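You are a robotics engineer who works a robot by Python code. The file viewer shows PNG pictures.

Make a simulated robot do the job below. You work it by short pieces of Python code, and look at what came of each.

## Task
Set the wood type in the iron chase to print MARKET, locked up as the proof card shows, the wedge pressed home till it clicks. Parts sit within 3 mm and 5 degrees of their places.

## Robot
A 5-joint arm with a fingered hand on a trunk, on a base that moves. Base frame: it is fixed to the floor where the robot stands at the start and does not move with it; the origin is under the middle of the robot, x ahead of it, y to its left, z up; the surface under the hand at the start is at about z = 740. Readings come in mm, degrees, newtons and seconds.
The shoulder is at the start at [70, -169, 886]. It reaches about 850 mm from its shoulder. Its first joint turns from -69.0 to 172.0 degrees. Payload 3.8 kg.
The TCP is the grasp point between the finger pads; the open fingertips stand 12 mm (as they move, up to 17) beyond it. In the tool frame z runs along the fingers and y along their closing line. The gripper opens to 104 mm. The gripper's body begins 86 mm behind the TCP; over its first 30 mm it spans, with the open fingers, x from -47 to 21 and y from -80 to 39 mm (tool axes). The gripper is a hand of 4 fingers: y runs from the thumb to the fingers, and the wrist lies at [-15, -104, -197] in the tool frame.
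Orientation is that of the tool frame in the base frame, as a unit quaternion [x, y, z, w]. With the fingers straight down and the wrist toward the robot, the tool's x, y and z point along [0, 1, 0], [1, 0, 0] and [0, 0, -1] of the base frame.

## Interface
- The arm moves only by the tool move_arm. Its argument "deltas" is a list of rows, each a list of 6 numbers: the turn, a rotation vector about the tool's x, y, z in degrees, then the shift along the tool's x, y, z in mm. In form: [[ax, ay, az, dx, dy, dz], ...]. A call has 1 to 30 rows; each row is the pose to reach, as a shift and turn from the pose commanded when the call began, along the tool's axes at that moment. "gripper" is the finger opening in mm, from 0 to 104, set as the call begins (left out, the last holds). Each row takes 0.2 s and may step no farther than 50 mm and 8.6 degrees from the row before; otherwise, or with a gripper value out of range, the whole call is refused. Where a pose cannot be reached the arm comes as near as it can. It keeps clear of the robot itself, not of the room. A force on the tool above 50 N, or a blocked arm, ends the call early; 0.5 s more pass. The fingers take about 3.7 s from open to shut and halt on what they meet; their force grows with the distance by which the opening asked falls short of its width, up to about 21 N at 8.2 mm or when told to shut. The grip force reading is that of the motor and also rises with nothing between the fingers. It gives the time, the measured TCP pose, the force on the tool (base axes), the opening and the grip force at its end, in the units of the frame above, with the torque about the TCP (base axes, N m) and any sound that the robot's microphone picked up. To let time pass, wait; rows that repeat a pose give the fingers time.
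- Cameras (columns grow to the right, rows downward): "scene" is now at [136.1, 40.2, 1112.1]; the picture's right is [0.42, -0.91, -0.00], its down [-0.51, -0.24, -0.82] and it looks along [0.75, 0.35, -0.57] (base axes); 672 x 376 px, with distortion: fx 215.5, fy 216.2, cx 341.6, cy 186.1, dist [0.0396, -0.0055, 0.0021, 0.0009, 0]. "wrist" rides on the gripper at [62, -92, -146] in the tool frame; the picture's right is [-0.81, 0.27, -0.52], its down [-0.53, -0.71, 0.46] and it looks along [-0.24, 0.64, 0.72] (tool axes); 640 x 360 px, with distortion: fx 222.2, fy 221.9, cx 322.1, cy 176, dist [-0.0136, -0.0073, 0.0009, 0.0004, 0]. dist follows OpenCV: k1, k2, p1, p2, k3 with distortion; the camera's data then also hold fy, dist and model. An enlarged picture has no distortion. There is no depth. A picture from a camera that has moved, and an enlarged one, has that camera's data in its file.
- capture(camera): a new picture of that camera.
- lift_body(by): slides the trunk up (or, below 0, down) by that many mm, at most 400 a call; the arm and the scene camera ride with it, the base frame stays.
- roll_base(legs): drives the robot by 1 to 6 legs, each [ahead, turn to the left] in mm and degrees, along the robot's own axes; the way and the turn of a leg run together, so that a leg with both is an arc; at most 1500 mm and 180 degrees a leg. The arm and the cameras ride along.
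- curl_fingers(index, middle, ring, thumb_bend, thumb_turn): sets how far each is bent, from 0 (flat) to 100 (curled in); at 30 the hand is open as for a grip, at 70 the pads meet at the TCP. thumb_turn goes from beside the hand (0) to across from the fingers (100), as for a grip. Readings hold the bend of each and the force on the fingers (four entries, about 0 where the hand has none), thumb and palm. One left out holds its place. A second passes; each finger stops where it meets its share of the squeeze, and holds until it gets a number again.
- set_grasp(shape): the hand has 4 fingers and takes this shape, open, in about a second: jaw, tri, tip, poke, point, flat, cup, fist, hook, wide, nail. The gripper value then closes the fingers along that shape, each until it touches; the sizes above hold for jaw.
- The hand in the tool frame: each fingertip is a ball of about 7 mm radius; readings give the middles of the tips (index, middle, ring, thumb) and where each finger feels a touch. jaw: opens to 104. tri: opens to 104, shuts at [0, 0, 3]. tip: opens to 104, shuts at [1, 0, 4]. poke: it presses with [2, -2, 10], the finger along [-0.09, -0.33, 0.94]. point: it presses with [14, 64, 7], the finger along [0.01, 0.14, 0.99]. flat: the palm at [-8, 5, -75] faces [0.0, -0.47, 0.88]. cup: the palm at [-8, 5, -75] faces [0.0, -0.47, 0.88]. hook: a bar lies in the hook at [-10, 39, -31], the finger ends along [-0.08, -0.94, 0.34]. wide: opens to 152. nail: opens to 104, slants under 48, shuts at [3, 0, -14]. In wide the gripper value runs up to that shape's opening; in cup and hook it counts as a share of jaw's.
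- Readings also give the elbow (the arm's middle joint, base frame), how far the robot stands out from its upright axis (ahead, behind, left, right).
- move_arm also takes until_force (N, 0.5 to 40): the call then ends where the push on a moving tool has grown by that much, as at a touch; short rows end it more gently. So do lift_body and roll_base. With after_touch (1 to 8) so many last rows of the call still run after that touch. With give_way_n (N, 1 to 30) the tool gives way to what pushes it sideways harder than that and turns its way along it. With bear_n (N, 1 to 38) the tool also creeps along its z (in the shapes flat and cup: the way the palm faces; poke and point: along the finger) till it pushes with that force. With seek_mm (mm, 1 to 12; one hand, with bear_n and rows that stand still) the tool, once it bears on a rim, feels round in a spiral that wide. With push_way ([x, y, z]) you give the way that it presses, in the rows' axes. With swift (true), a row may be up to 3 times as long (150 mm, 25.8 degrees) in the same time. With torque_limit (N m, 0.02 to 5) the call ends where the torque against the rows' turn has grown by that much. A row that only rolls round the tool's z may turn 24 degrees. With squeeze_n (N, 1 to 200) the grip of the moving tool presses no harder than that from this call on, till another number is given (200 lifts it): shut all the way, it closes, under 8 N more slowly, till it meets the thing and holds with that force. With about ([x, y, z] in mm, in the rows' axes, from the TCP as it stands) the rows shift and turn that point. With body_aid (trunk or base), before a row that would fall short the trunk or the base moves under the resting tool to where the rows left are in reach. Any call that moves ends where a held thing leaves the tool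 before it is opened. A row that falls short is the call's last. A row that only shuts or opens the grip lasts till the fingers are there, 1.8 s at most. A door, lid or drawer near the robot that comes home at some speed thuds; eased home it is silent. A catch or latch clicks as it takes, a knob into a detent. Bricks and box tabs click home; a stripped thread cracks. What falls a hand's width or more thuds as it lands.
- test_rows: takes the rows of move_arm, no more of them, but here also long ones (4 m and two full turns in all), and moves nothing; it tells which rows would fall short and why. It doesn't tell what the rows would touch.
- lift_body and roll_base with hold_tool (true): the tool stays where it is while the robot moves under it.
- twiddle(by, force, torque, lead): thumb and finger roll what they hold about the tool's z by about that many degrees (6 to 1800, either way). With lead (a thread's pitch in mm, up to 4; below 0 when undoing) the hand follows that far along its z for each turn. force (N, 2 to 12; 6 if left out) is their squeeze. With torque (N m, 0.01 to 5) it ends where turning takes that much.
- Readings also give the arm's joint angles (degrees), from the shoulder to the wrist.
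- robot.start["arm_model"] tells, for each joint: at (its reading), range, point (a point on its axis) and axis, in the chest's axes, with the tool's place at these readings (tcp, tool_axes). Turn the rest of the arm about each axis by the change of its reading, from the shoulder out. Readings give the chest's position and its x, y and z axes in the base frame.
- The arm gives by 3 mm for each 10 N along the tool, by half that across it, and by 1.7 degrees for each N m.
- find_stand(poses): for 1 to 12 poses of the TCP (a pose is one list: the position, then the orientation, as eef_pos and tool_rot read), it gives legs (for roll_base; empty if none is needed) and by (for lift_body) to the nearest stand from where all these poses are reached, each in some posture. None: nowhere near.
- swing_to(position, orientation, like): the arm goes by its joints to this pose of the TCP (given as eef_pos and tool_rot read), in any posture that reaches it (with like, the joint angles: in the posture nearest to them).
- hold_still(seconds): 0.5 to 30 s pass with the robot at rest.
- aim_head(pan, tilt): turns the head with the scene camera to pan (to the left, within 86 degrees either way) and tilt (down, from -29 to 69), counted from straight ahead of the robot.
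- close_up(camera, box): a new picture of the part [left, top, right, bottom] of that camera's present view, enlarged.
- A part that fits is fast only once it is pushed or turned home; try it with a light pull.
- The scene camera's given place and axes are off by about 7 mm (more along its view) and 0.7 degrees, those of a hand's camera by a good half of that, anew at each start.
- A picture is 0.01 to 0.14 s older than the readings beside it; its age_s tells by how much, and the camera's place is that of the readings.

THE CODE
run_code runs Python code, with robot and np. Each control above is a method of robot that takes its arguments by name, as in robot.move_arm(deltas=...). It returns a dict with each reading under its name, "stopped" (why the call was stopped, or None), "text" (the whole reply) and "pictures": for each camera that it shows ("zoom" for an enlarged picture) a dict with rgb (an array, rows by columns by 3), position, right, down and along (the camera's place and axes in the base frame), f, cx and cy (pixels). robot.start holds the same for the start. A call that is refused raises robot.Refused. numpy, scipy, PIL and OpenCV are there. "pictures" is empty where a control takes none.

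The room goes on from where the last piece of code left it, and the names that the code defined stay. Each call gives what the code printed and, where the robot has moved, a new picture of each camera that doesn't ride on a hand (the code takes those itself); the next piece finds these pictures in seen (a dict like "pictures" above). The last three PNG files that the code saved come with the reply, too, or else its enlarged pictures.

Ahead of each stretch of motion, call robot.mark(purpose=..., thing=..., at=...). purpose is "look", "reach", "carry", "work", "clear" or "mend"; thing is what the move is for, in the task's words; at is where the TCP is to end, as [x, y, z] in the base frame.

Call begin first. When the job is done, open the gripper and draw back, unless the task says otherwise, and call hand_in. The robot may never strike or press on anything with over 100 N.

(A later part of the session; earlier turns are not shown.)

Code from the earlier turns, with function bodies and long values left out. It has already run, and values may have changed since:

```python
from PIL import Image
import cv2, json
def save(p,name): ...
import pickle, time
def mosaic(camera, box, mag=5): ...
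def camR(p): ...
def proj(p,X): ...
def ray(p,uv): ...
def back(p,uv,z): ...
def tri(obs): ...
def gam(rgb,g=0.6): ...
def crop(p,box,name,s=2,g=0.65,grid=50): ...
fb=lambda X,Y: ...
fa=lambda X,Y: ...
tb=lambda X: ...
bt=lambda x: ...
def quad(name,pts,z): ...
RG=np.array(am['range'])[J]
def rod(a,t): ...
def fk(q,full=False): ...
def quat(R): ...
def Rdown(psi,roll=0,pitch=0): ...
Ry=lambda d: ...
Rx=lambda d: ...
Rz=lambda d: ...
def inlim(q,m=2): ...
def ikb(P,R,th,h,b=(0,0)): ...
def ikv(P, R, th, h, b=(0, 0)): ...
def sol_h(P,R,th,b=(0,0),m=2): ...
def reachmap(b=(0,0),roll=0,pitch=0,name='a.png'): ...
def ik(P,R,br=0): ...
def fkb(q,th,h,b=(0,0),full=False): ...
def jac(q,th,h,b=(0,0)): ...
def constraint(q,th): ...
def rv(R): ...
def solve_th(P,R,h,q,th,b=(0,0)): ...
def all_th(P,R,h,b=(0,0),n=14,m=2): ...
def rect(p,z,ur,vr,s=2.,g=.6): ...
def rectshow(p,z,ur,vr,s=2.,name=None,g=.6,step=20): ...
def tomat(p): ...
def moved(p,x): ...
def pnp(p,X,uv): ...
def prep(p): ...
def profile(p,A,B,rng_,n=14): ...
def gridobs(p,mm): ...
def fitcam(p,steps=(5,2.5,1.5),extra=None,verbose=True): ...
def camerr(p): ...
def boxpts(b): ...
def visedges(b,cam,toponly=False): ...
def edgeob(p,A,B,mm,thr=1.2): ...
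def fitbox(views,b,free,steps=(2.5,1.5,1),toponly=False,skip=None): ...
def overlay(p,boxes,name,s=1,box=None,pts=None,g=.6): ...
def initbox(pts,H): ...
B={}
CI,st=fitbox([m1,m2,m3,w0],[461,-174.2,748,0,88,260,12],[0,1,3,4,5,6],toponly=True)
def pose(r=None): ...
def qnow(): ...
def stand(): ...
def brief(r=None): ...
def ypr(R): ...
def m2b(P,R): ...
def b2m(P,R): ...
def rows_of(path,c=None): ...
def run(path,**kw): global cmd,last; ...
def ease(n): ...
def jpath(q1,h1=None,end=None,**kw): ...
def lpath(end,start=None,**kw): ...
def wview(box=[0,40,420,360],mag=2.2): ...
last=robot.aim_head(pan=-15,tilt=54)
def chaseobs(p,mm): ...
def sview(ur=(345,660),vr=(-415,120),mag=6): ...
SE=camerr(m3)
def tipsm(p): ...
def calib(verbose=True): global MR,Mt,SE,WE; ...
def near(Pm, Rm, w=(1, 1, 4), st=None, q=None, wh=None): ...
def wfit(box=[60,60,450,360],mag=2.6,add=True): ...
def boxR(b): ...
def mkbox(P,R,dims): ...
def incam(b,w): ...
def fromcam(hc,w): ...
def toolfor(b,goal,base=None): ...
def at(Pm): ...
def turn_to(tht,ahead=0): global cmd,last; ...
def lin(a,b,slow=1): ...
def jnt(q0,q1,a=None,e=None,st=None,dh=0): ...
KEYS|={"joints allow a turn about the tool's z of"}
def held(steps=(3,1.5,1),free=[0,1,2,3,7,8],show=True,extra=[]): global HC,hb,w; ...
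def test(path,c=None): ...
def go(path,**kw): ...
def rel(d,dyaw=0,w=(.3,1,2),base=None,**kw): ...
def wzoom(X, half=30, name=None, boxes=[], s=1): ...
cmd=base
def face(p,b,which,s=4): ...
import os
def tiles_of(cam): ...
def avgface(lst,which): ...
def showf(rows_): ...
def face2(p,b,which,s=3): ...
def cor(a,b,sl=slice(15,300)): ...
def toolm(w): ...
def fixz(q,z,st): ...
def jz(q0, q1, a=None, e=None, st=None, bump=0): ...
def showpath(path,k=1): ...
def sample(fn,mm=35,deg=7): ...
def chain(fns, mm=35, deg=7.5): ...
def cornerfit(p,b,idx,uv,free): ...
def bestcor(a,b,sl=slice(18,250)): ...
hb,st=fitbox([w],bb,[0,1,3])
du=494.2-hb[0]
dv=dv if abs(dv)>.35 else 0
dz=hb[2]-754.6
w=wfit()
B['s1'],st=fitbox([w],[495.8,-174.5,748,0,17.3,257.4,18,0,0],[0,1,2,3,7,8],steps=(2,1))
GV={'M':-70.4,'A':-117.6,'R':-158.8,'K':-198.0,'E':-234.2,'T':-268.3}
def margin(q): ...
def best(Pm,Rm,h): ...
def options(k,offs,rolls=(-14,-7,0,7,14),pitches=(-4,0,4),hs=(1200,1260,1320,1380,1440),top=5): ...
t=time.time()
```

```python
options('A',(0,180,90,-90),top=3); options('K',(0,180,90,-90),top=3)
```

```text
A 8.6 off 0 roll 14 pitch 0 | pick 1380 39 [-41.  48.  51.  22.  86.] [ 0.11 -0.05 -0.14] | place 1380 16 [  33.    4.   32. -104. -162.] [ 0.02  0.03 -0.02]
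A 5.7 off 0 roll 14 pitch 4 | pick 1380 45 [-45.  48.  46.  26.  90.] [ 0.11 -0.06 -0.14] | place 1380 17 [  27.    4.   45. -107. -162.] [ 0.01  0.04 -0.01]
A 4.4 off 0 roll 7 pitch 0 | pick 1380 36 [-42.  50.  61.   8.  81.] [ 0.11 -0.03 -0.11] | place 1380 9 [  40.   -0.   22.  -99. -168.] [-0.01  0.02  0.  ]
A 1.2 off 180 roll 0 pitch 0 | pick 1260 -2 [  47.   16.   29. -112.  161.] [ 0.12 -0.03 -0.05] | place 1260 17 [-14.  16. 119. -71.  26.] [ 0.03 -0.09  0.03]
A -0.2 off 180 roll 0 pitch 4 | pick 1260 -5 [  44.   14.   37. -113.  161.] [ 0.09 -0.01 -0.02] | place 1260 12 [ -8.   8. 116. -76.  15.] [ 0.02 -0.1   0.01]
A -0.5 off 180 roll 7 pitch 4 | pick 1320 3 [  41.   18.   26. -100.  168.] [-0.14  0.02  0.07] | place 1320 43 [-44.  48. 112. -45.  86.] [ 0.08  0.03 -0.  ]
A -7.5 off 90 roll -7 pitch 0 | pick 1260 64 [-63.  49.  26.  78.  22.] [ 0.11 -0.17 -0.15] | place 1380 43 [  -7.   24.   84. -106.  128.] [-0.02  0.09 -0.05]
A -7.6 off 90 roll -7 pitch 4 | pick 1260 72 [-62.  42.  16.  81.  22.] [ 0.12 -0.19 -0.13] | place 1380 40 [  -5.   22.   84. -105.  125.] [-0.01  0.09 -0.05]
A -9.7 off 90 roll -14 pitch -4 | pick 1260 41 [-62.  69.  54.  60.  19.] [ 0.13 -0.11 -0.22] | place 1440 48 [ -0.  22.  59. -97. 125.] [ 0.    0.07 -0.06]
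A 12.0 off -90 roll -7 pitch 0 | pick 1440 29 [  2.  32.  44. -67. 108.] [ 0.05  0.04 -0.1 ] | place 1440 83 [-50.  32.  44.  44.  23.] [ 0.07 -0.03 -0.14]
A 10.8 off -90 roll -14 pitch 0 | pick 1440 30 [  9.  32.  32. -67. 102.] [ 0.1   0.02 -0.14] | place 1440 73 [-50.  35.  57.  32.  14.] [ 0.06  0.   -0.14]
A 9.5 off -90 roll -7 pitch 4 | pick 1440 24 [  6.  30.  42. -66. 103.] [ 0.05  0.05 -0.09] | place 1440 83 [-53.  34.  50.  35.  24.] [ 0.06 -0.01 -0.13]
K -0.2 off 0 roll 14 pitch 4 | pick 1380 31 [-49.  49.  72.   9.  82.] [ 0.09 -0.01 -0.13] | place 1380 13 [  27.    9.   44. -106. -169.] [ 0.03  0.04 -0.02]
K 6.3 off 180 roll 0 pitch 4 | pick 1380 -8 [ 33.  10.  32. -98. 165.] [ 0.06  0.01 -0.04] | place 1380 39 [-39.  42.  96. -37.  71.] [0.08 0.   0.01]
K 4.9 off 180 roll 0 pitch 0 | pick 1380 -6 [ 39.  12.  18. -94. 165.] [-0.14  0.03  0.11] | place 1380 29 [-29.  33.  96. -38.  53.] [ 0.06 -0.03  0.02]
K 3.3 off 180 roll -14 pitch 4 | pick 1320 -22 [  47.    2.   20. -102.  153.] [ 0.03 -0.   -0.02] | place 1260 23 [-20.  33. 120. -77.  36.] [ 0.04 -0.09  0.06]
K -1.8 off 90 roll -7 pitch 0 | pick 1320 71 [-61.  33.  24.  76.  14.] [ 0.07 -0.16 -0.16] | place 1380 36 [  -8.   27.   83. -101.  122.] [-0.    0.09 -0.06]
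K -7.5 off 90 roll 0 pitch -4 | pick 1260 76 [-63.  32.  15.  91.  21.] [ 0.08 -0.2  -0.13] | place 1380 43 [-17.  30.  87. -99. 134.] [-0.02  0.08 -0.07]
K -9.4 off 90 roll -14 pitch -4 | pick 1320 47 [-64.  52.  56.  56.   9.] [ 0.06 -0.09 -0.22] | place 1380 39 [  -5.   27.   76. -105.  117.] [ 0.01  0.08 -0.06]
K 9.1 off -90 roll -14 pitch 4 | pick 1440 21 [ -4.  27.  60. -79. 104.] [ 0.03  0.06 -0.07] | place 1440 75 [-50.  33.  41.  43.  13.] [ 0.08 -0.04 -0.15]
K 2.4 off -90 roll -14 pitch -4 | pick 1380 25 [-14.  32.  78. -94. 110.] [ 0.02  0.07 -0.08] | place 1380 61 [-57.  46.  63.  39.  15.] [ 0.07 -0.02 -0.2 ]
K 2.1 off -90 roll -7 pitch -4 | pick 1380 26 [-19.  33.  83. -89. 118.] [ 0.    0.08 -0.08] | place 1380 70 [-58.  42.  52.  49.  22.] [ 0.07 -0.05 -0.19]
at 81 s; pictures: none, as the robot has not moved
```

```python
def loadpic(f_):
    j=json.load(open('pics/'+f_+'.json')); j['rgb']=np.array(Image.open('pics/'+f_+'.png').convert('RGB'))
    for k in('position','right','down','along'): j[k]=np.array(j[k])
    return j
sc=[f_[:-5] for f_ in sorted(os.listdir('pics')) if f_.endswith('scene.json')]
for f_ in sc[:14]: j=loadpic(f_); print(f_,j['position'],j['along'])
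Wb=mosaic('wrist',[0,200,300,360],2.2); Sb=mosaic('scene',[200,250,480,376],3)
crop(Sb,[0,0,Sb['rgb'].shape[1],Sb['rgb'].shape[0]],'a.png',1.5,g=.5)
print(last['stands out'])
```

```text
000_scene [ 136.1   40.2 1112.1] [ 0.75  0.35 -0.57]
001_scene [ 136.1   40.2 1112.1] [ 0.75  0.35 -0.57]
002_scene [ 136.1   40.2 1112.1] [ 0.75  0.35 -0.57]
007_scene [ 144.7   -8.1 1112.1] [ 0.82 -0.07 -0.57]
008_scene [ 144.7   -8.1 1112.1] [ 0.82 -0.07 -0.57]
053_scene [ 126.4   35.6 1091. ] [ 0.61  0.28 -0.74]
070_scene [ 126.4   35.6 1091. ] [ 0.61  0.28 -0.74]
072_scene [ 125.9   35.4 1204.3] [0.85 0.4  0.34]
078_scene [ 107.    26.6 1067.8] [ 0.37  0.17 -0.91]
081_scene [ 123.2   26.6 1456.7] [ 0.55  0.2  -0.81]
091_scene [ 123.2   26.6 1456.7] [ 0.55  0.2  -0.81]
093_scene [ 123.2   26.6 1456.7] [ 0.55  0.2  -0.81]
110_scene [ 121.6   36.9 1456.9] [ 0.58  0.11 -0.81]
111_scene [ 121.6   36.9 1456.9] [ 0.58  0.11 -0.81]
[397.0, 272.0, 309.0, 493.0]
at 81 s; pictures: a.png
```

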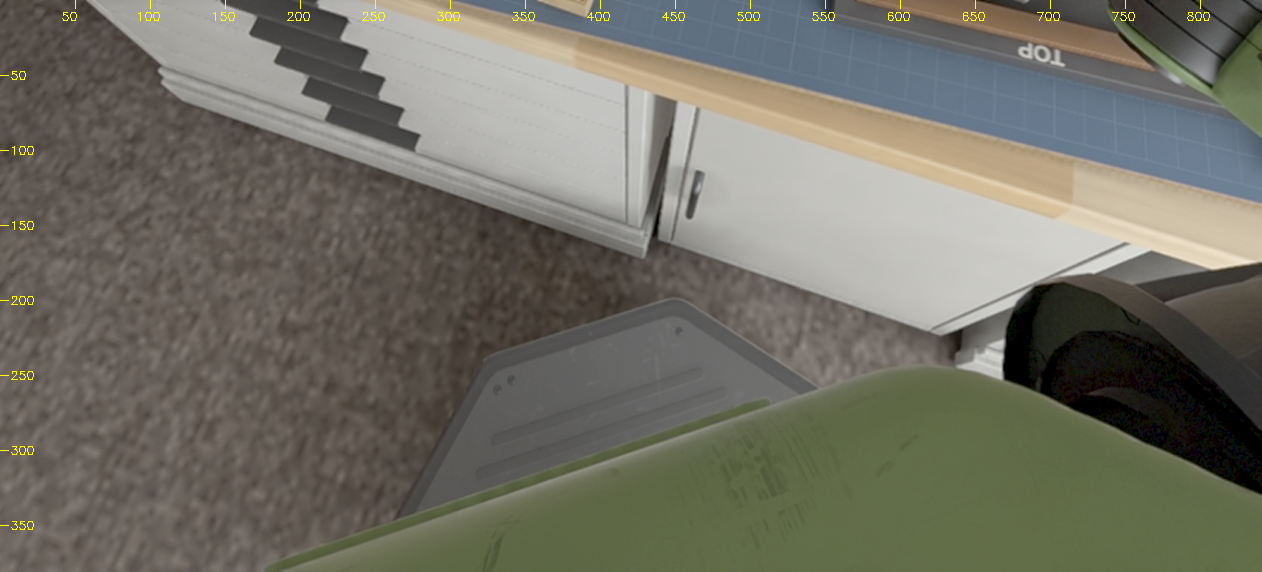

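```python
def inbody(p,th):
    q=moved(p,SE); R=Rz(-th)
    for k in('position','right','down','along'): q[k]=R@q[k]
    return q
lo=inbody(loadpic('053_scene'),0); hi=inbody(Sb,stand()[0])
FL=tri([(lo,(339.5,334)),(hi,(486/1.5,357/1.5))]); FR=tri([(lo,(403,366)),(hi,(677/1.5,297/1.5))]); print(FL,FR)
zt=FL[0][2]
print('left vertex',back(lo,np.array([[274,364],[270,375]]),zt),'edges',back(hi,np.array([[395,518],[820,388]])/1.5,zt))
hb_=moved(Sb,SE); lo_=moved(loadpic('053_scene'),SE)
print('plinth corner',tb(tri([(lo_,(316,326)),(hb_,(643/1.5,257/1.5))])[0]),'door',tb(tri([(lo_,(319,319)),(hb_,(659/1.5,238/1.5))])[0]),'handle',tb(tri([(lo_,(319,285)),(hb_,(697/1.5,174/1.5))])[0]))
print(tb(back(hb_,np.array([[643,257],[659,238],[935,334],[957,360]])/1.5,0)))
```

```text
(array([245.38,  97.45, 260.04]), [3.7260321334799515, 3.726032133479859]) (array([245.48, -97.7 , 299.  ]), [1.7493331341013663, 1.749333134101393])
left vertex [[100.63 237.96 260.04]
 [ 77.15 233.81 260.04]] edges [[ 144.43  204.42  260.04]
 [ 134.5  -216.72  260.04]]
plinth corner [ 347.48   82.56 -100.69] door [369.74  66.87 -71.2 ] handle [356.97  36.78 403.85]
[[ 331.21   81.3     0.  ]
 [ 357.88   66.18    0.  ]
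 [ 336.48 -294.19    0.  ]
 [ 315.23 -322.49    0.  ]]
at 81 s; pictures: none, as the robot has not moved
```

```python
def lift(by,**kw):
    global last,cmd
    c=cmd; last=robot.lift_body(by=float(by),**kw); cmd=pose() if last['stopped'] else (c[0]+[0,0,by],c[1])
    print([l for l in last['text'].split('\n') if l.split(':')[0] not in KEYS]); brief()
def stands(Pm,Rm,hs):
    for h in hs:
        for s in all_th(*m2b(np.array(Pm,float),Rm),h,n=16,m=0): print(h,'th',round(s[5]-26.5,1),s[:5].round(),*constraint(s[:5],s[5]))
Rp=Rdown(B['M'][3]-90-1); stands([*B['M'][:2],763],Rp,(1320,1340,1360)); stands([461,-70,771],Rdown(89),(1340,1360,1380,1400,1420,1440))
```

```text
1320 th 69.3 [  22.   30.   49. -100.  130.] [ 0.04  0.1  -0.06] [-0.97  0.17 -0.14]
1340 th 70.5 [ 24.  30.  42. -95. 131.] [ 0.05  0.1  -0.07] [-0.98  0.13 -0.12]
1360 th 72.1 [ 25.  30.  33. -89. 131.] [ 0.08  0.11 -0.1 ] [-1.    0.04 -0.06]
1340 th 66.1 [-63.  59.  87.  19.  40.] [ 0.06  0.07 -0.29] [ 0.26  0.81 -0.53]
1360 th 71.4 [-62.  53.  80.  23.  38.] [ 0.05  0.04 -0.24] [ 0.26  0.81 -0.53]
1380 th 76.7 [-61.  47.  72.  28.  36.] [ 0.05  0.02 -0.2 ] [ 0.24  0.81 -0.54]
1400 th 81.9 [-58.  41.  63.  33.  35.] [ 0.05  0.   -0.16] [ 0.22  0.81 -0.54]
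1420 th 87.3 [-54.  35.  52.  40.  34.] [ 0.06 -0.01 -0.15] [ 0.18  0.82 -0.54]
1440 th 93.8 [-48.  29.  34.  50.  33.] [ 0.09 -0.04 -0.15] [ 0.01  0.85 -0.53]
at 81 s; pictures: none, as the robot has not moved
```

```python
lift(80)
ms=sview(vr=(-330,320))
def recheck(ms,keys):
    for k in keys:
        b2,st=fitbox([ms],B[k],[0,1,3]); print(k,(b2-B[k])[[0,1,3]],st)
recheck(ms,['M','R','E','T','s1','s2'])
robot.mark(purpose='reach',thing='letter M',at=at([*B['M'][:2],763]))
turn_to(70.5)
ey=Rp[:,1]; Pp=np.array([*B['M'][:2],763.])-1.0*ey
hv,qb,e=near(Pp+[0,0,24],Rp,q=np.array([24,30,50,-100,131.]),w=(.3,1,2)); print(qb,e)
p1=chain([jz(qnow(),qb,cmd,hv,bump=35)],mm=40,deg=8.2); showpath(p1); print(test(p1))
```

```text
[]
t 82.0 stop None | mat [ 497.24 -174.6   849.21] ypr [-1.22  0.42 -5.16] q [-31.9  46.3 116.2 -53.9  66.6] th 29.2 h 1339.7 b (-0.1, 0.1) 
   F [-0.49  0.13 -0.3 ] w 34.1 g 0.0 ff [0.1, 0.1, 0.0, 0.0, 0.1, 0.0] tips [[9.1, 24.0, 4.2], [-7.8, 23.4, 3.8], [-25.1, -7.0, -56.4], [0.1, -24.9, 2.5]] {}
fit 498 med 0.16 inl 0.95 pos [ 123.04   48.35 1522.38] d [  3.32   5.24 -14.12] [-0.42 -0.87 -0.33]
M [0.02 0.09 0.03] (42, 0.67)
R [0.   0.09 0.25] (45, 0.8)
E [0.04 0.21 0.09] (42, 0.81)
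T [0.12 0.06 0.07] (45, 0.96)
s1 [ 0.08 -0.2   0.12] (75, 0.59)
s2 [0.72 0.31 0.02] (83, 0.69)
[]
t 84.7 stop None | mat [487.7  196.   849.31] ypr [40.31  0.36 -5.19] q [-32.   46.4 116.3 -54.   66.7] th 70.7 h 1339.7 b (-0.4, 0.6) 
   F [ 0.45 -0.45 -0.2 ] w 34.1 g 0.0 ff [0.0, 0.1, 0.0, 0.0, 0.0, 0.0] tips [[9.1, 24.0, 4.2], [-7.8, 23.4, 3.8], [-25.1, -7.0, -56.4], [0.1, -24.9, 2.5]] {}
[  21.82   30.96   48.8  -101.41  130.44] [-1.84  0.03 -0.01  0.  ]
[[502.2 195.9 851.   35.9   0.4  -5.3]
 [526.6 194.8 853.8  28.    0.6  -5.5]
 [548.6 192.9 856.3  20.    1.   -5.9]
 [568.3 190.3 858.   12.1   1.5  -6.2]
 [585.8 187.3 858.9   4.1   2.2  -6.3]
 [601.2 183.9 858.7  -3.9   2.8  -6.2]
 [614.3 180.5 857.3 -11.8   3.4  -5.8]
 [625.1 177.2 854.5 -19.8   3.8  -5.3]
 [633.5 174.1 850.3 -27.8   4.   -4.5]
 [639.3 171.5 844.6 -35.8   4.   -3.6]
 [642.4 169.5 837.4 -43.8   3.7  -2.7]
 [642.5 168.2 828.7 -51.7   3.1  -1.9]
 [639.3 167.8 818.5 -59.7   2.4  -1.4]
 [632.5 168.3 806.9 -67.6   1.4  -1.2]
 [621.2 169.8 793.9 -75.5   0.5  -1.5]
 [613.7 170.8 787.  -79.5   0.   -1.8]]
every row is in reach
at 85 s; pictures: scene, 450_zoom.png, 451_zoom.png, 452_zoom.png
```

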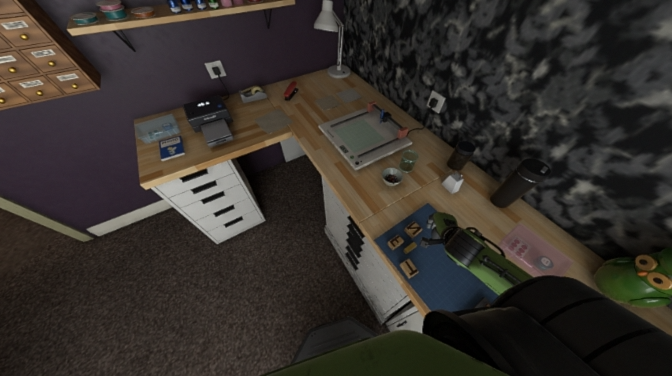

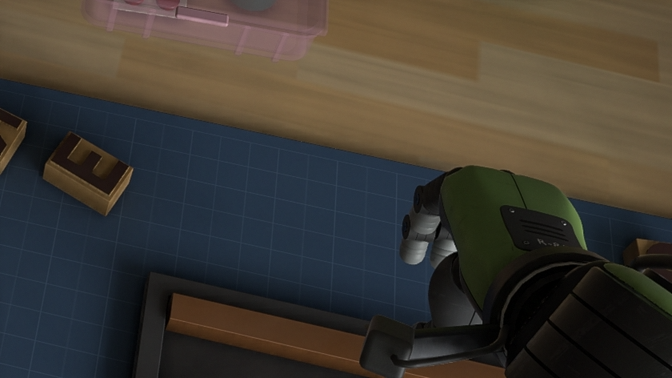

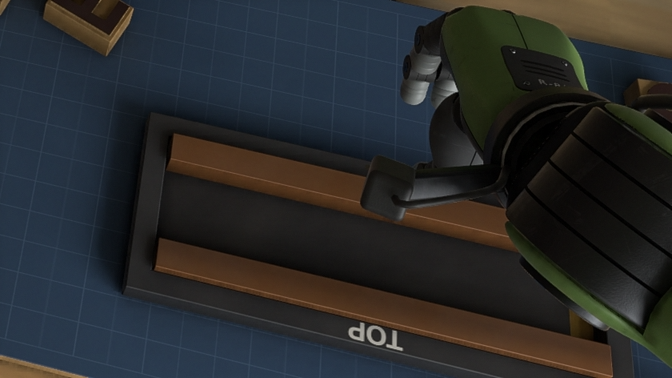

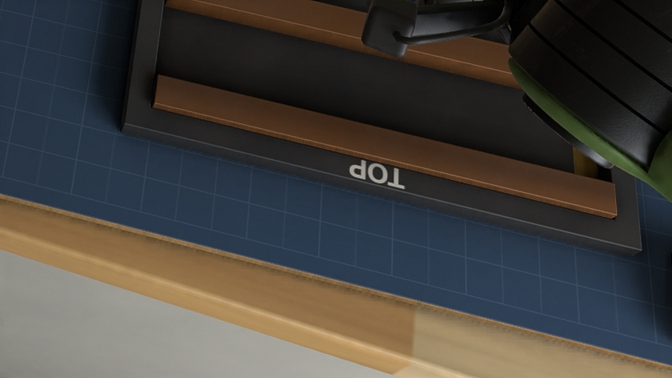

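```python
go(p1,gripper=57)
def lookat(k,box=[60,60,450,360]):
    global w
    w=wfit(box); b2,st=fitbox([w],B[k],[0,1,3]); print(k,'moved',(b2-B[k])[[0,1,3]],st); P,R=toolm(w); print('tool',P,ypr(R),'block in tool',R.T@(b2[:3]+[0,0,b2[6]]-P))
    overlay(w,[x for x in B.values()],'a.png',1); return b2
lookat('M');
```

```text
off [-0.9  -0.47 -0.49] [ 0.18 -0.1  -0.05] []
t 88.4 stop None | mat [612.81 170.38 786.51] ypr [-79.41  -0.08  -1.67] q [  21.8   30.9   49.1 -101.6  130.5] th 70.7 h 1339.7 b (-0.2, 0.3) 
   F [ 0.27  0.54 -0.5 ] w 54.7 g 0.1 ff [0.1, 0.1, 0.0, 0.0, 0.0, 0.1] tips [[8.6, 34.7, 4.4], [-7.8, 36.4, 3.5], [-25.1, -7.0, -56.4], [-0.2, -35.9, 2.9]] {}
fit 245 med 0.14 inl 0.92 pos [656.26 282.42 935.57] d [ 3.51  3.92 -1.13] [ 0.04  0.01 -0.26]
M moved [0.24 0.08 0.19] (45, 0.91)
tool [613.33 171.45 786.66] [-79.49  -0.06  -1.74] block in tool [ 0.54  0.97 21.9 ]
at 88 s; pictures: scene, a.png
```

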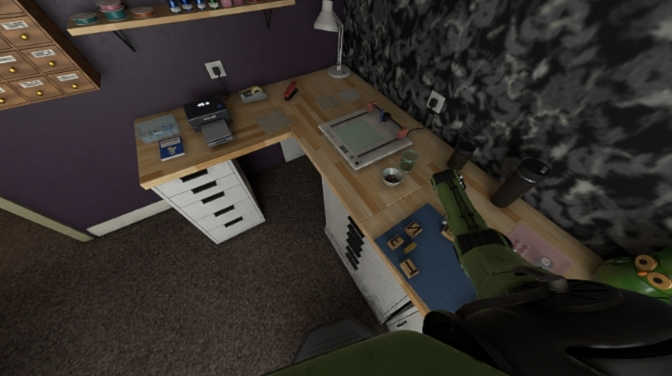

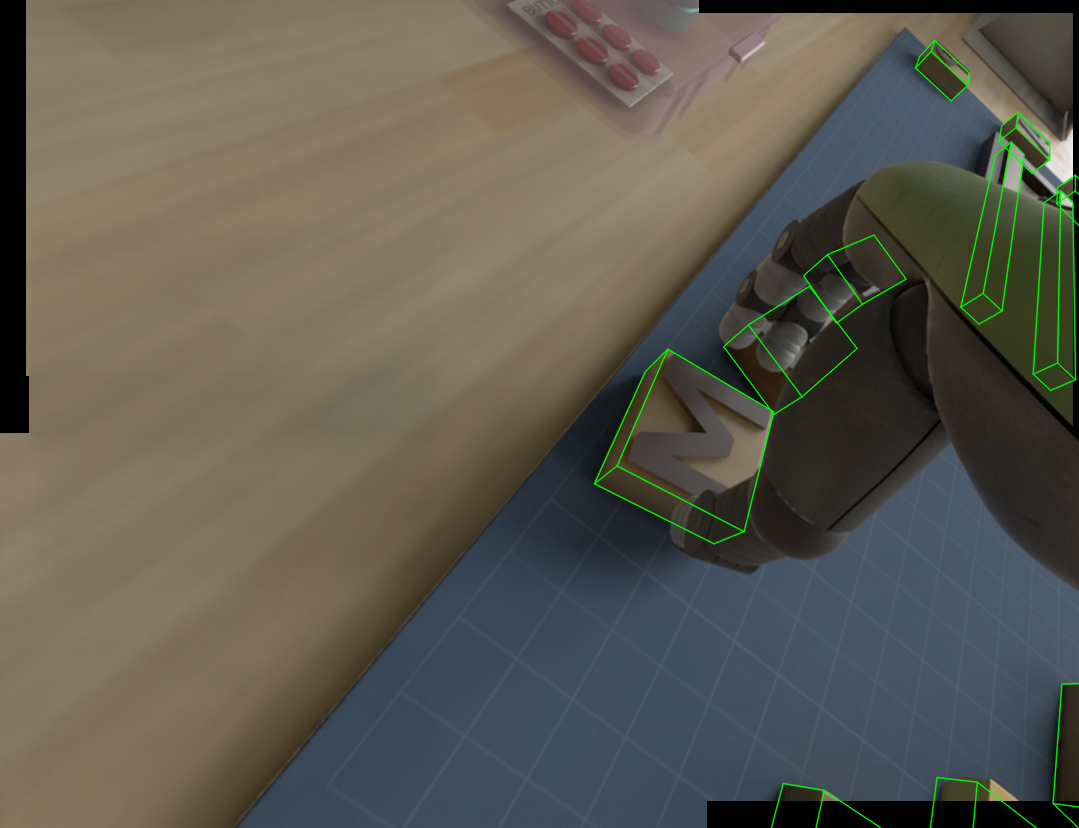

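```python
d=rel(1.8*ey+[0,0,-23.5]); go(chain([lin(cmd,d,6)]),until_force=4)
if not last['stopped']:
    go([cmd],gripper=0,squeeze_n=10)
hb=lookat('M'); HC=incam(hb,w)
Pm,Rm=toolfor(hb,[461.3,GV['M'],752,180]); print(Pm,ypr(Rm)); stands(Pm,Rm,(1380,1390,1400))
```

```text
off [ 1.36  0.68 -0.69] [ 0.01 -0.01  0.05] []
t 90.0 stop None | mat [615.41 169.76 762.81] ypr [-79.52  -0.    -0.36] q [ 23.5  30.   42.1 -95.2 130.8] th 70.7 h 1339.7 b (-0.2, 0.6) 
   F [-0.18  0.09 -0.6 ] w 54.7 g 0.1 ff [0.1, 0.1, 0.0, 0.0, 0.1, 0.1] tips [[8.6, 34.7, 4.4], [-7.8, 36.4, 3.5], [-25.1, -7.0, -56.4], [-0.2, -35.9, 2.9]] {}
off [ 1.63  0.55 -0.39] [ 0.01 -0.01  0.05] ['mean force: [0.02, -0.03, 0.09]', 'touch: [[9.4, 25.4, 3.2], [-7.8, 24.5, 4.0], -, [0.6, -24.8, 3.7]]']
t 91.2 stop None | mat [615.68 169.63 763.11] ypr [-79.52  -0.    -0.36] q [ 23.5  30.   42.1 -95.2 130.8] th 70.7 h 1339.7 b (-0.2, 0.4) 
   F [ 0.31 -1.16 -0.2 ] w 44.4 g 9.5 ff [4.8, 4.6, 0.0, 0.0, 9.2, 0.0] tips [[8.7, 30.2, 4.9], [-8.0, 30.0, 3.7], [-24.2, -7.3, -60.9], [0.5, -30.4, 2.3]] {'mean force': [0.02, -0.03, 0.09], 'touch': [[9.4, 25.4, 3.2], [-7.8, 24.5, 4.0], None, [0.6, -24.8, 3.7]]}
fit 246 med 0.12 inl 0.93 pos [658.4  276.96 915.04] d [ 2.74  2.92 -0.86] [ 0.03 -0.19 -0.15]
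M moved [ 0.59 -0.41  0.3 ] (34, 0.85)
tool [614.65 169.79 763.57] [-79.64  -0.04  -0.32] block in tool [-0.22  0.31 -1.23]
[461.81 -70.13 771.5 ] [88.7   0.01 -0.37]
1380 th 76.3 [-60.  47.  72.  28.  36.] [ 0.05  0.02 -0.2 ] [ 0.24  0.81 -0.54]
1390 th 78.9 [-59.  44.  68.  31.  36.] [ 0.05  0.01 -0.18] [ 0.23  0.81 -0.54]
1400 th 81.5 [-58.  41.  63.  33.  35.] [ 0.05  0.   -0.17] [ 0.22  0.81 -0.54]
at 91 s; pictures: scene, a.png
```

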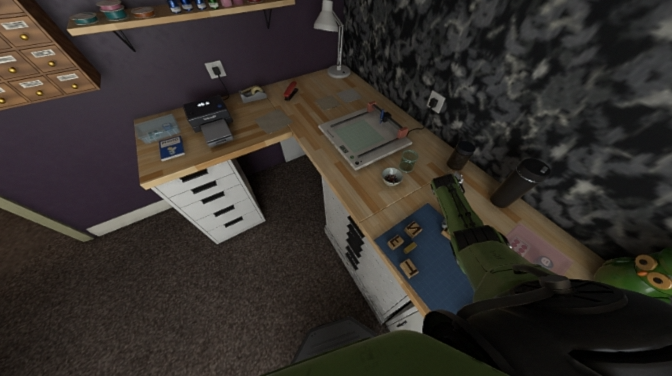

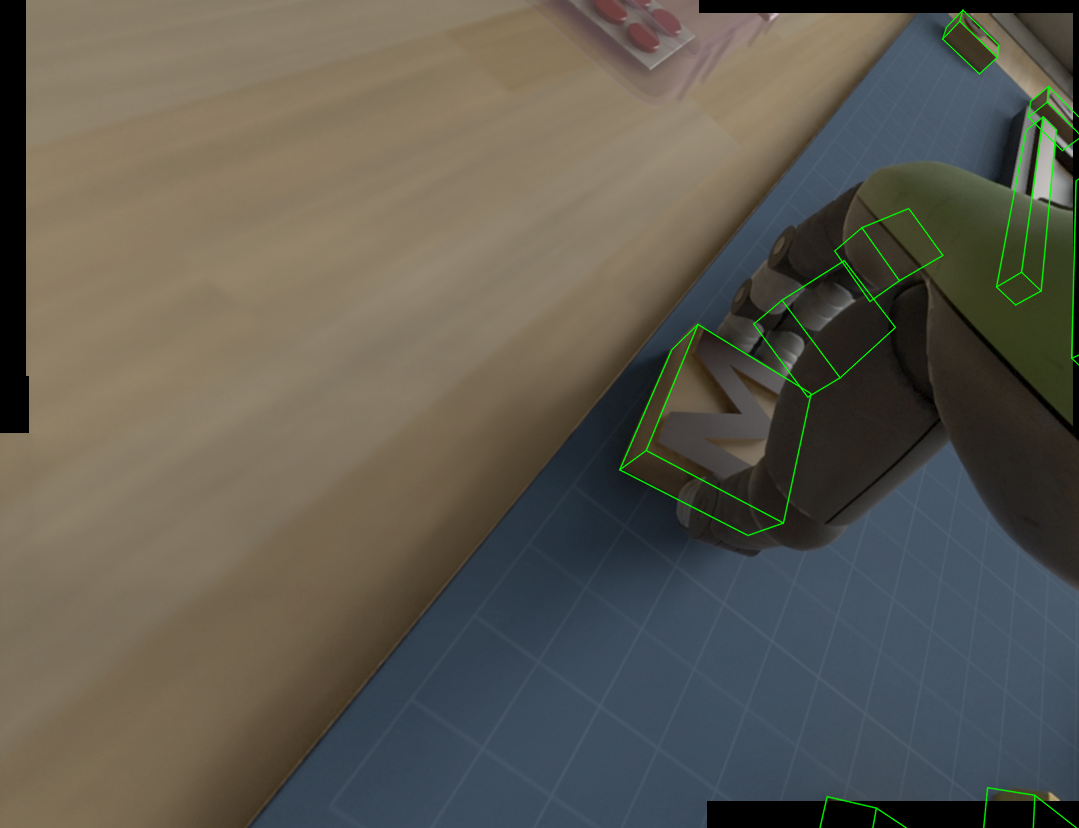

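```python
robot.mark(purpose='carry',thing='letter M',at=at(Pm))
lift(80); turn_to(80.2)
hv,qb,e=near(Pm+[0,-2,25],Rm,q=np.array([-58,42,65,32,35.]),w=(1,1,3)); print(qb,e)
p1=chain([jz(qnow(),qb,cmd,hv,bump=35)],mm=40,deg=8.2); showpath(p1); print(test(p1))
```

```text
['touch: [[8.7, 25.6, 4.0], [-7.7, 24.7, 3.8], -, [-0.6, -24.8, 2.9]]']
t 92.8 stop None | mat [613.44 169.4  844.81] ypr [-79.52  -0.04  -0.47] q [ 23.4  30.1  42.3 -95.4 130.7] th 70.7 h 1419.4 b (0.9, 0.0) 
   F [0.45 0.   0.  ] w 45.1 g 9.6 ff [4.5, 4.6, 0.0, 0.0, 9.3, 0.0] tips [[8.7, 30.2, 4.9], [-8.0, 30.0, 3.7], [-24.9, -4.1, -64.7], [0.5, -30.4, 2.3]] {'touch': [[8.7, 25.6, 4.0], [-7.7, 24.7, 3.8], None, [-0.6, -24.8, 2.9]]}
['touch: [[9.5, 25.5, 4.2], [-7.5, 25.0, 3.9], -, [0.1, -24.9, 2.5]]']
t 94.5 stop None | mat [575.63 270.83 844.31] ypr [-69.83   0.03  -0.51] q [ 23.3  30.1  42.5 -95.6 130.8] th 80.4 h 1419.4 b (1.0, -0.3) 
   F [ 0.18  0.36 -0.7 ] w 44.4 g 9.4 ff [4.6, 4.6, 0.1, 0.0, 9.3, 0.1] tips [[8.7, 30.2, 4.9], [-8.0, 30.0, 3.7], [-24.9, -4.1, -64.7], [0.5, -30.4, 2.3]] {'touch': [[9.5, 25.5, 4.2], [-7.5, 25.0, 3.9], None, [0.1, -24.9, 2.5]]}
[-58.92  42.21  65.48  32.41  35.52] [ 0.09  0.33 -0.02  0.  ]
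[[584.7 263.7 846.3 -65.6  -0.3  -0.7]
 [597.7 250.2 849.6 -57.8  -0.9  -1.4]
 [606.6 236.  852.5 -50.1  -1.4  -2.4]
 [611.4 221.4 854.9 -42.4  -2.   -3.6]
 [611.9 206.7 856.7 -34.8  -2.6  -4.7]
 [608.2 192.4 857.9 -27.   -3.1  -5.5]
 [600.6 178.9 858.6 -19.3  -3.6  -5.8]
 [589.6 166.3 858.8 -11.5  -4.   -5.4]
 [575.9 154.1 858.4  -3.6  -4.1  -4.4]
 [560.8 141.8 857.6   4.1  -4.   -2.7]
 [545.5 129.  856.3  11.7  -3.6  -0.5]
 [531.5 115.5 854.4  19.2  -2.9   2.1]
 [520.3 101.  851.8  26.6  -1.9   4.9]
 [512.5  85.7 848.5  33.8  -0.7   7.7]
 [508.4  69.4 844.5  41.1   0.7  10.1]
 [507.5  51.4 839.5  48.6   2.3  11.7]
 [508.3  31.5 833.8  56.2   3.8  11.9]
 [508.3   9.7 827.2  63.9   4.9  10.6]
 [504.6 -13.3 819.6  71.5   5.    8.1]
 [494.8 -36.8 811.2  78.8   4.    4.9]
 [475.8 -60.5 801.6  85.6   1.8   1.4]
 [461.8 -72.1 796.5  88.7   0.3  -0.3]]
every row is in reach
at 95 s; pictures: scene
```

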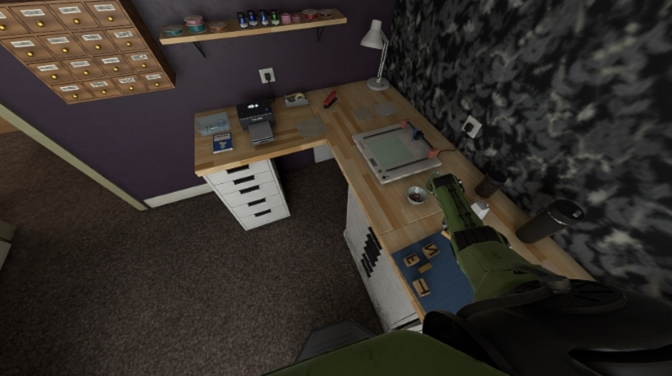

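```python
go(p1)
held(free=[0,1,3],extra=[B['s1'],B['s2']]); print(boxpts(hb)[:4])
print(fitbox([w],hb,[0,1,2,3,7,8],steps=(1.5,1)))
print(test([(cmd[0]+[0,0,-z],cmd[1]) for z in (5,10,15,20,25)]))
```

```text
off [ 1.15 -0.01 -0.49] [ 0.2  -0.   -0.07] ['touch: [[9.4, 24.6, 4.4], [-8.7, 24.5, 4.0], -, [-0.2, -24.5, 2.6]]']
t 99.5 stop None | mat [462.96 -72.13 796.01] ypr [88.79  0.34 -0.08] q [-59.1  42.4  65.5  32.4  35.7] th 80.4 h 1419.4 b (0.8, 0.0) 
   F [-0.8  -0.27 -0.7 ] w 44.4 g 10.2 ff [5.0, 4.6, 0.1, 0.1, 9.7, 0.1] tips [[8.7, 30.2, 4.9], [-9.1, 30.5, 4.9], [-24.9, -4.1, -64.7], [0.5, -30.4, 2.3]] {'touch': [[9.4, 24.6, 4.4], [-8.7, 24.5, 4.0], None, [-0.2, -24.5, 2.6]]}
fit 224 med 0.14 inl 0.89 pos [ 399.06 -168.21  948.42] d [ 2.96 -6.81  0.22] [-0.04  0.16 -0.26]
pred [ 462.5   -72.3   776.58 -179.77   49.5    49.6    20.8     0.17   -0.36] 
held [ 462.42  -72.39  776.58 -181.18   49.5    49.6    20.8     0.17   -0.36] (38, 0.66)
[[437.17 -96.68 776.81]
 [438.19 -47.09 776.66]
 [487.68 -48.1  776.35]
 [486.66 -97.69 776.5 ]]
(array([ 461.86,  -73.15,  777.53, -180.94,   49.5 ,   49.6 ,   20.8 ,    1.  ,   -2.1 ]), (41, 0.85))
would fall short: row 2, 3, 4, 5 (row 2: the arm can't take that pose from this posture; short by 7.0 mm and 0.0 degrees; no clear posture reaches the last pose from here; with body_aid the robot looks for a place from which the rows are in reach)
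at 100 s; pictures: scene, a.png
```

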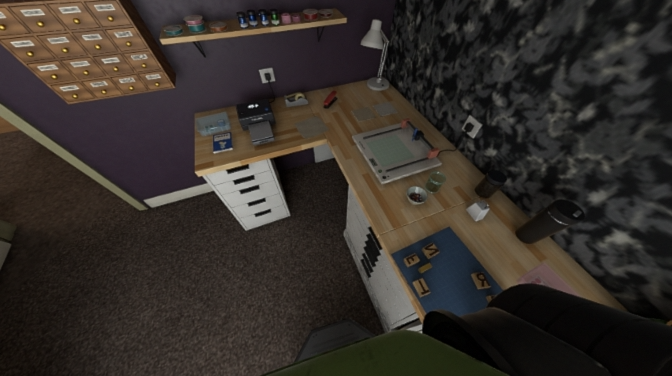

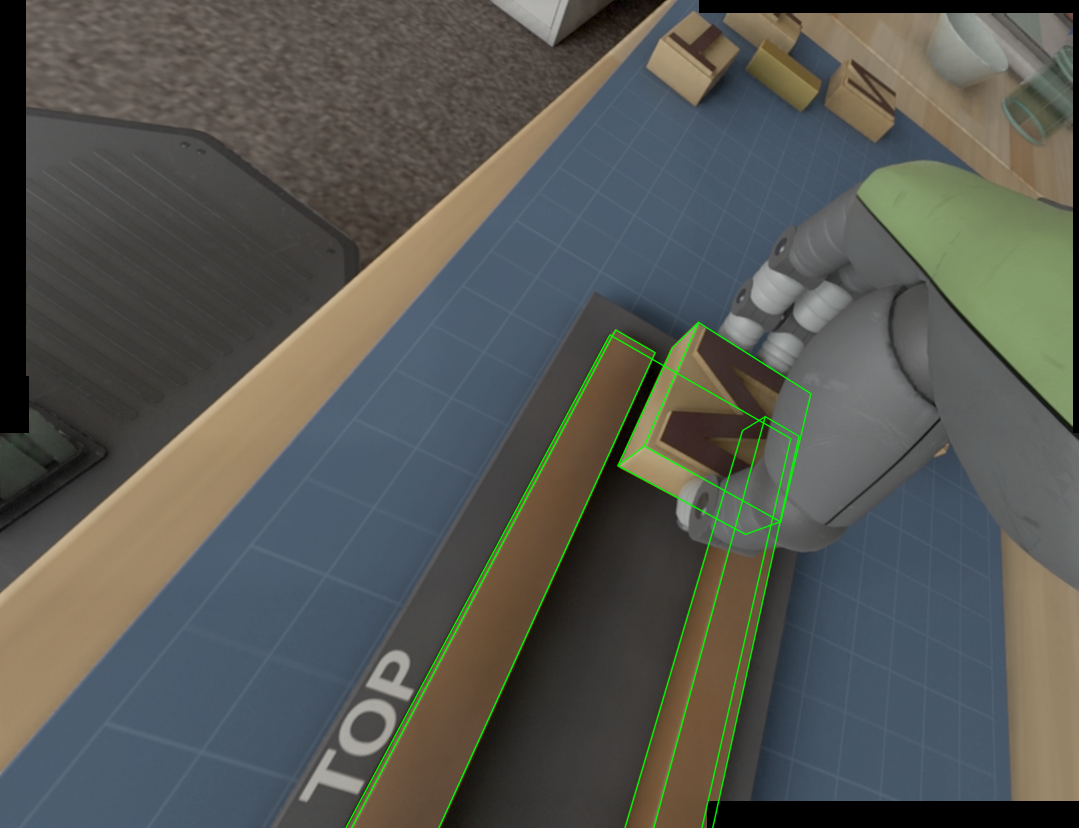

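```python
calib()
for k in('s1','s2'): print(k,fitbox([w],B[k],[0,3]))
for dz in (0,-3,-6,-8): print(dz,ypr(b2m(*rel([-1,0,dz],1,w=(1,1,3)))[1]))
lift(-8)
held(free=[0,1,3],extra=[B['s1'],B['s2']]); print(boxpts(hb)[:4])
wzoom([440,-80,775],45,'b.png',[hb,B['s2'],B['s1']],s=2);
```

```text
calib [-3.62  1.94  6.36  0.03] WE [ 2.14  0.6  -7.79 -0.1  -0.02  0.22] SE [-6.6   3.33  6.6   0.71  0.67 -0.12] rms 0.92
s1 (array([ 495.88, -174.5 ,  748.  ,    0.02,   17.3 ,  257.4 ,   18.  ]), (33, 0.82))
s2 (array([ 426.72, -174.3 ,  748.  ,   -0.03,   17.3 ,  257.4 ,   18.  ]), (30, 0.57))
0 [89.66 -0.2  -0.41]
-3 [89.61 -0.76 -0.55]
-6 [89.56 -1.32 -0.69]
-8 [89.53 -1.69 -0.77]
['touch: [[9.2, 24.9, 3.7], [-8.6, 24.5, 4.2], -, [-0.2, -24.5, 3.1]]']
t 100.2 stop None | mat [463.53 -73.78 788.54] ypr [88.65  0.47  0.01] q [-59.1  42.4  65.5  32.4  35.8] th 80.4 h 1410.6 b (1.4, 1.1) 
   F [-0.4   0.31 -0.3 ] w 44.4 g 9.9 ff [5.1, 4.7, 0.0, 0.0, 9.6, 0.0] tips [[8.7, 30.2, 4.9], [-9.1, 30.5, 4.9], [-24.9, -4.1, -64.7], [0.5, -30.4, 2.3]] {'touch': [[9.2, 24.9, 3.7], [-8.6, 24.5, 4.2], None, [-0.2, -24.5, 3.1]]}
fit 229 med 0.15 inl 0.89 pos [ 399.58 -168.32  940.61] d [ 4.11 -7.23  0.31] [ 0.03  0.09 -0.25]
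pred [462.83 -72.88 768.51 178.73  49.5   49.6   20.8    0.27  -0.44] 
held [462.74 -72.79 768.51 178.94  49.5   49.6   20.8    0.27  -0.44] (38, 0.71)
[[437.54 -97.13 768.82]
 [438.45 -47.54 768.58]
 [487.94 -48.46 768.2 ]
 [487.03 -98.05 768.43]]
at 100 s; pictures: scene, a.png, b.png
```

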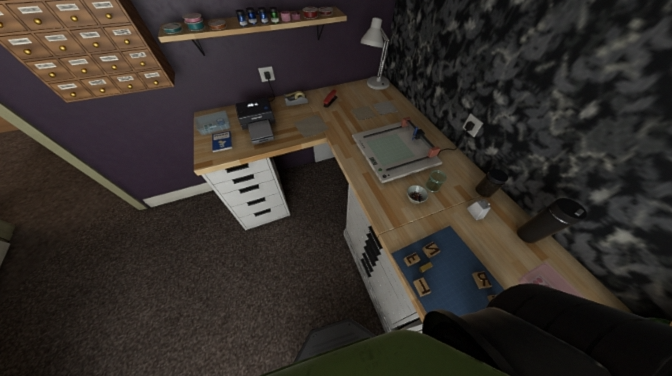

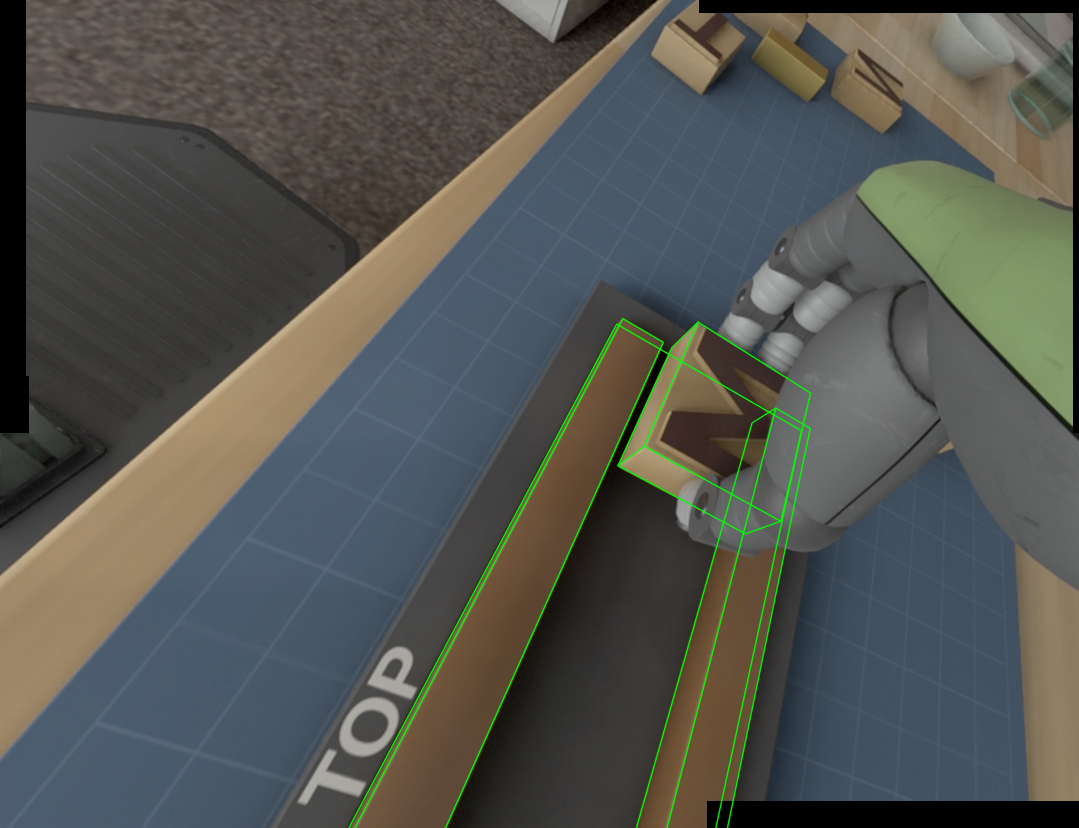

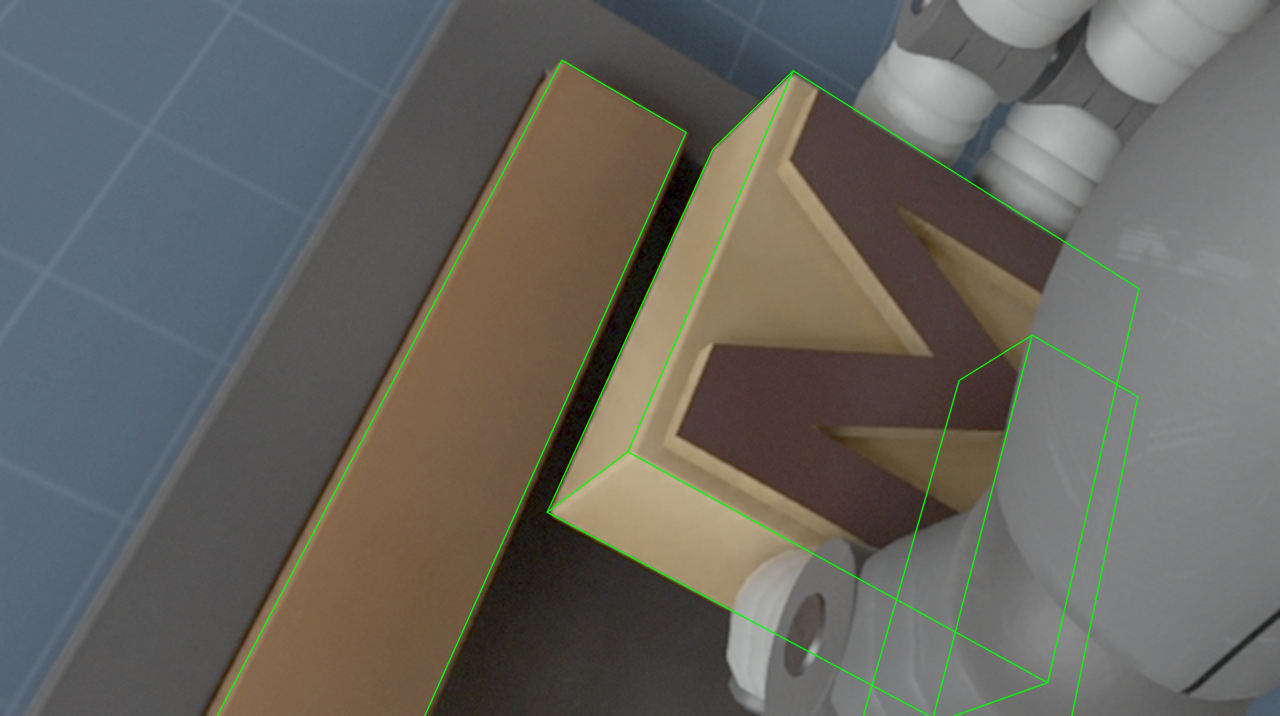

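```python
for k in('s1','s2'): B[k][4]=17.7
B['s2'][0]=426.7
go([rel([-1.3,.8,0],1.0,w=(1,1,3))])
held(free=[0,1,3],extra=[B['s1'],B['s2']]); print(boxpts(hb)[:4])
```

```text
off [ 0.57 -0.99  1.31] [-0.25  0.06  0.07] ['touch: [[8.3, 25.1, 4.6], [-9.4, 25.1, 4.8], -, [1.3, -25.3, 2.5]]']
t 100.9 stop None | mat [461.88 -73.06 789.04] ypr [89.6   0.09 -0.61] q [-59.   42.2  65.4  33.   34.6] th 80.4 h 1410.7 b (1.0, 0.9) 
   F [ 0.49  0.09 -1.  ] w 44.4 g 10.4 ff [5.0, 4.7, 0.1, 0.0, 9.5, 0.0] tips [[8.7, 30.2, 4.9], [-9.1, 30.5, 4.9], [-24.9, -4.1, -64.7], [0.5, -30.4, 2.3]] {'touch': [[8.3, 25.1, 4.6], [-9.4, 25.1, 4.8], None, [1.3, -25.3, 2.5]]}
fit 220 med 0.16 inl 0.89 pos [ 397.87 -169.7   939.56] d [ 3.16 -5.75  0.26] [-0.04  0.07 -0.18]
pred [460.72 -71.59 768.81 179.83  49.5   49.6   20.8   -0.28  -0.07] 
held [460.74 -71.63 768.81 179.76  49.5   49.6   20.8   -0.28  -0.07] (39, 0.72)
[[435.88 -96.33 768.72]
 [436.09 -46.73 768.96]
 [485.59 -46.94 768.91]
 [485.38 -96.54 768.67]]
at 101 s; pictures: scene, a.png
```

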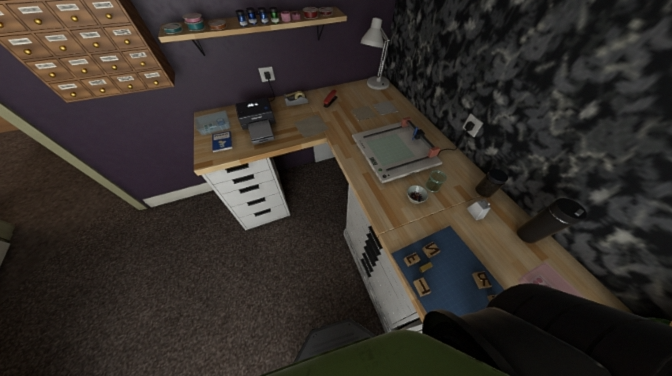

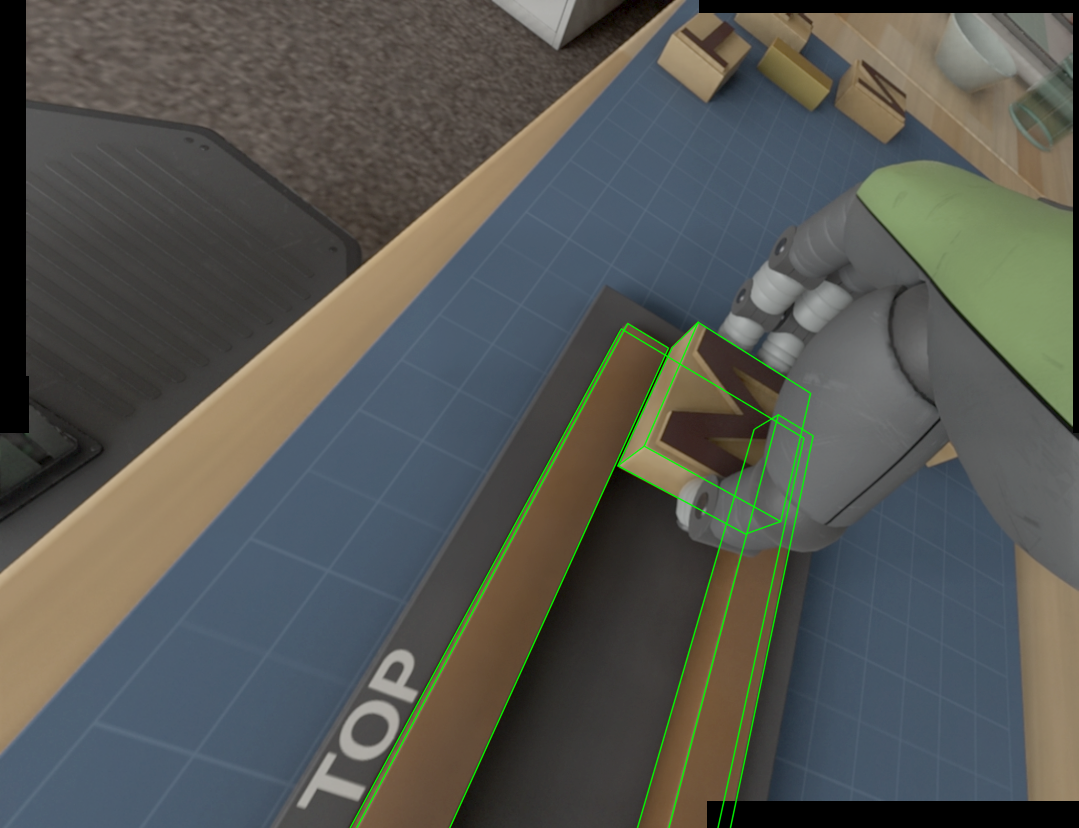

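```python
lift(-15.5,until_force=2.5)
held(free=[0,1,3],extra=[B['s1'],B['s2']]); print(boxpts(hb)[:4]); print(fitbox([w],hb,[0,1,2,3,7,8],steps=(1.5,1)))
```

```text
['touch: [[9.1, 25.0, 4.0], [-8.6, 25.9, 4.0], -, [-1.4, -24.9, 3.0]]']
t 102.5 stop None | mat [461.65 -72.17 773.74] ypr [89.6   0.34 -0.55] q [-59.3  42.5  65.7  33.   34.9] th 80.4 h 1394.2 b (0.1, 0.6) 
   F [ 0.   -0.67  0.  ] w 44.2 g 10.0 ff [4.8, 4.9, 0.0, 0.0, 9.4, 0.0] tips [[8.7, 30.2, 4.9], [-9.1, 30.5, 4.9], [-24.9, -4.1, -64.7], [-0.7, -29.9, 2.8]] {'touch': [[9.1, 25.0, 4.0], [-8.6, 25.9, 4.0], None, [-1.4, -24.9, 3.0]]}
fit 223 med 0.16 inl 0.88 pos [ 399.17 -169.16  924.67] d [ 3.06 -6.42 -1.13] [-0.06  0.05 -0.2 ]
pred [461.21 -71.14 753.59 179.91  49.5   49.6   20.8   -0.2   -0.25] 
held [462.52 -71.21 753.59 179.93  49.5   49.6   20.8   -0.2   -0.25] (39, 0.67)
[[437.74 -95.98 753.62]
 [437.8  -46.38 753.79]
 [487.3  -46.44 753.57]
 [487.24 -96.04 753.4 ]]
(array([464.01, -71.84, 754.38, 178.1 ,  49.5 ,  49.6 ,  20.8 ,   0.73,   3.46]), (42, 0.67))
at 103 s; pictures: scene, a.png
```

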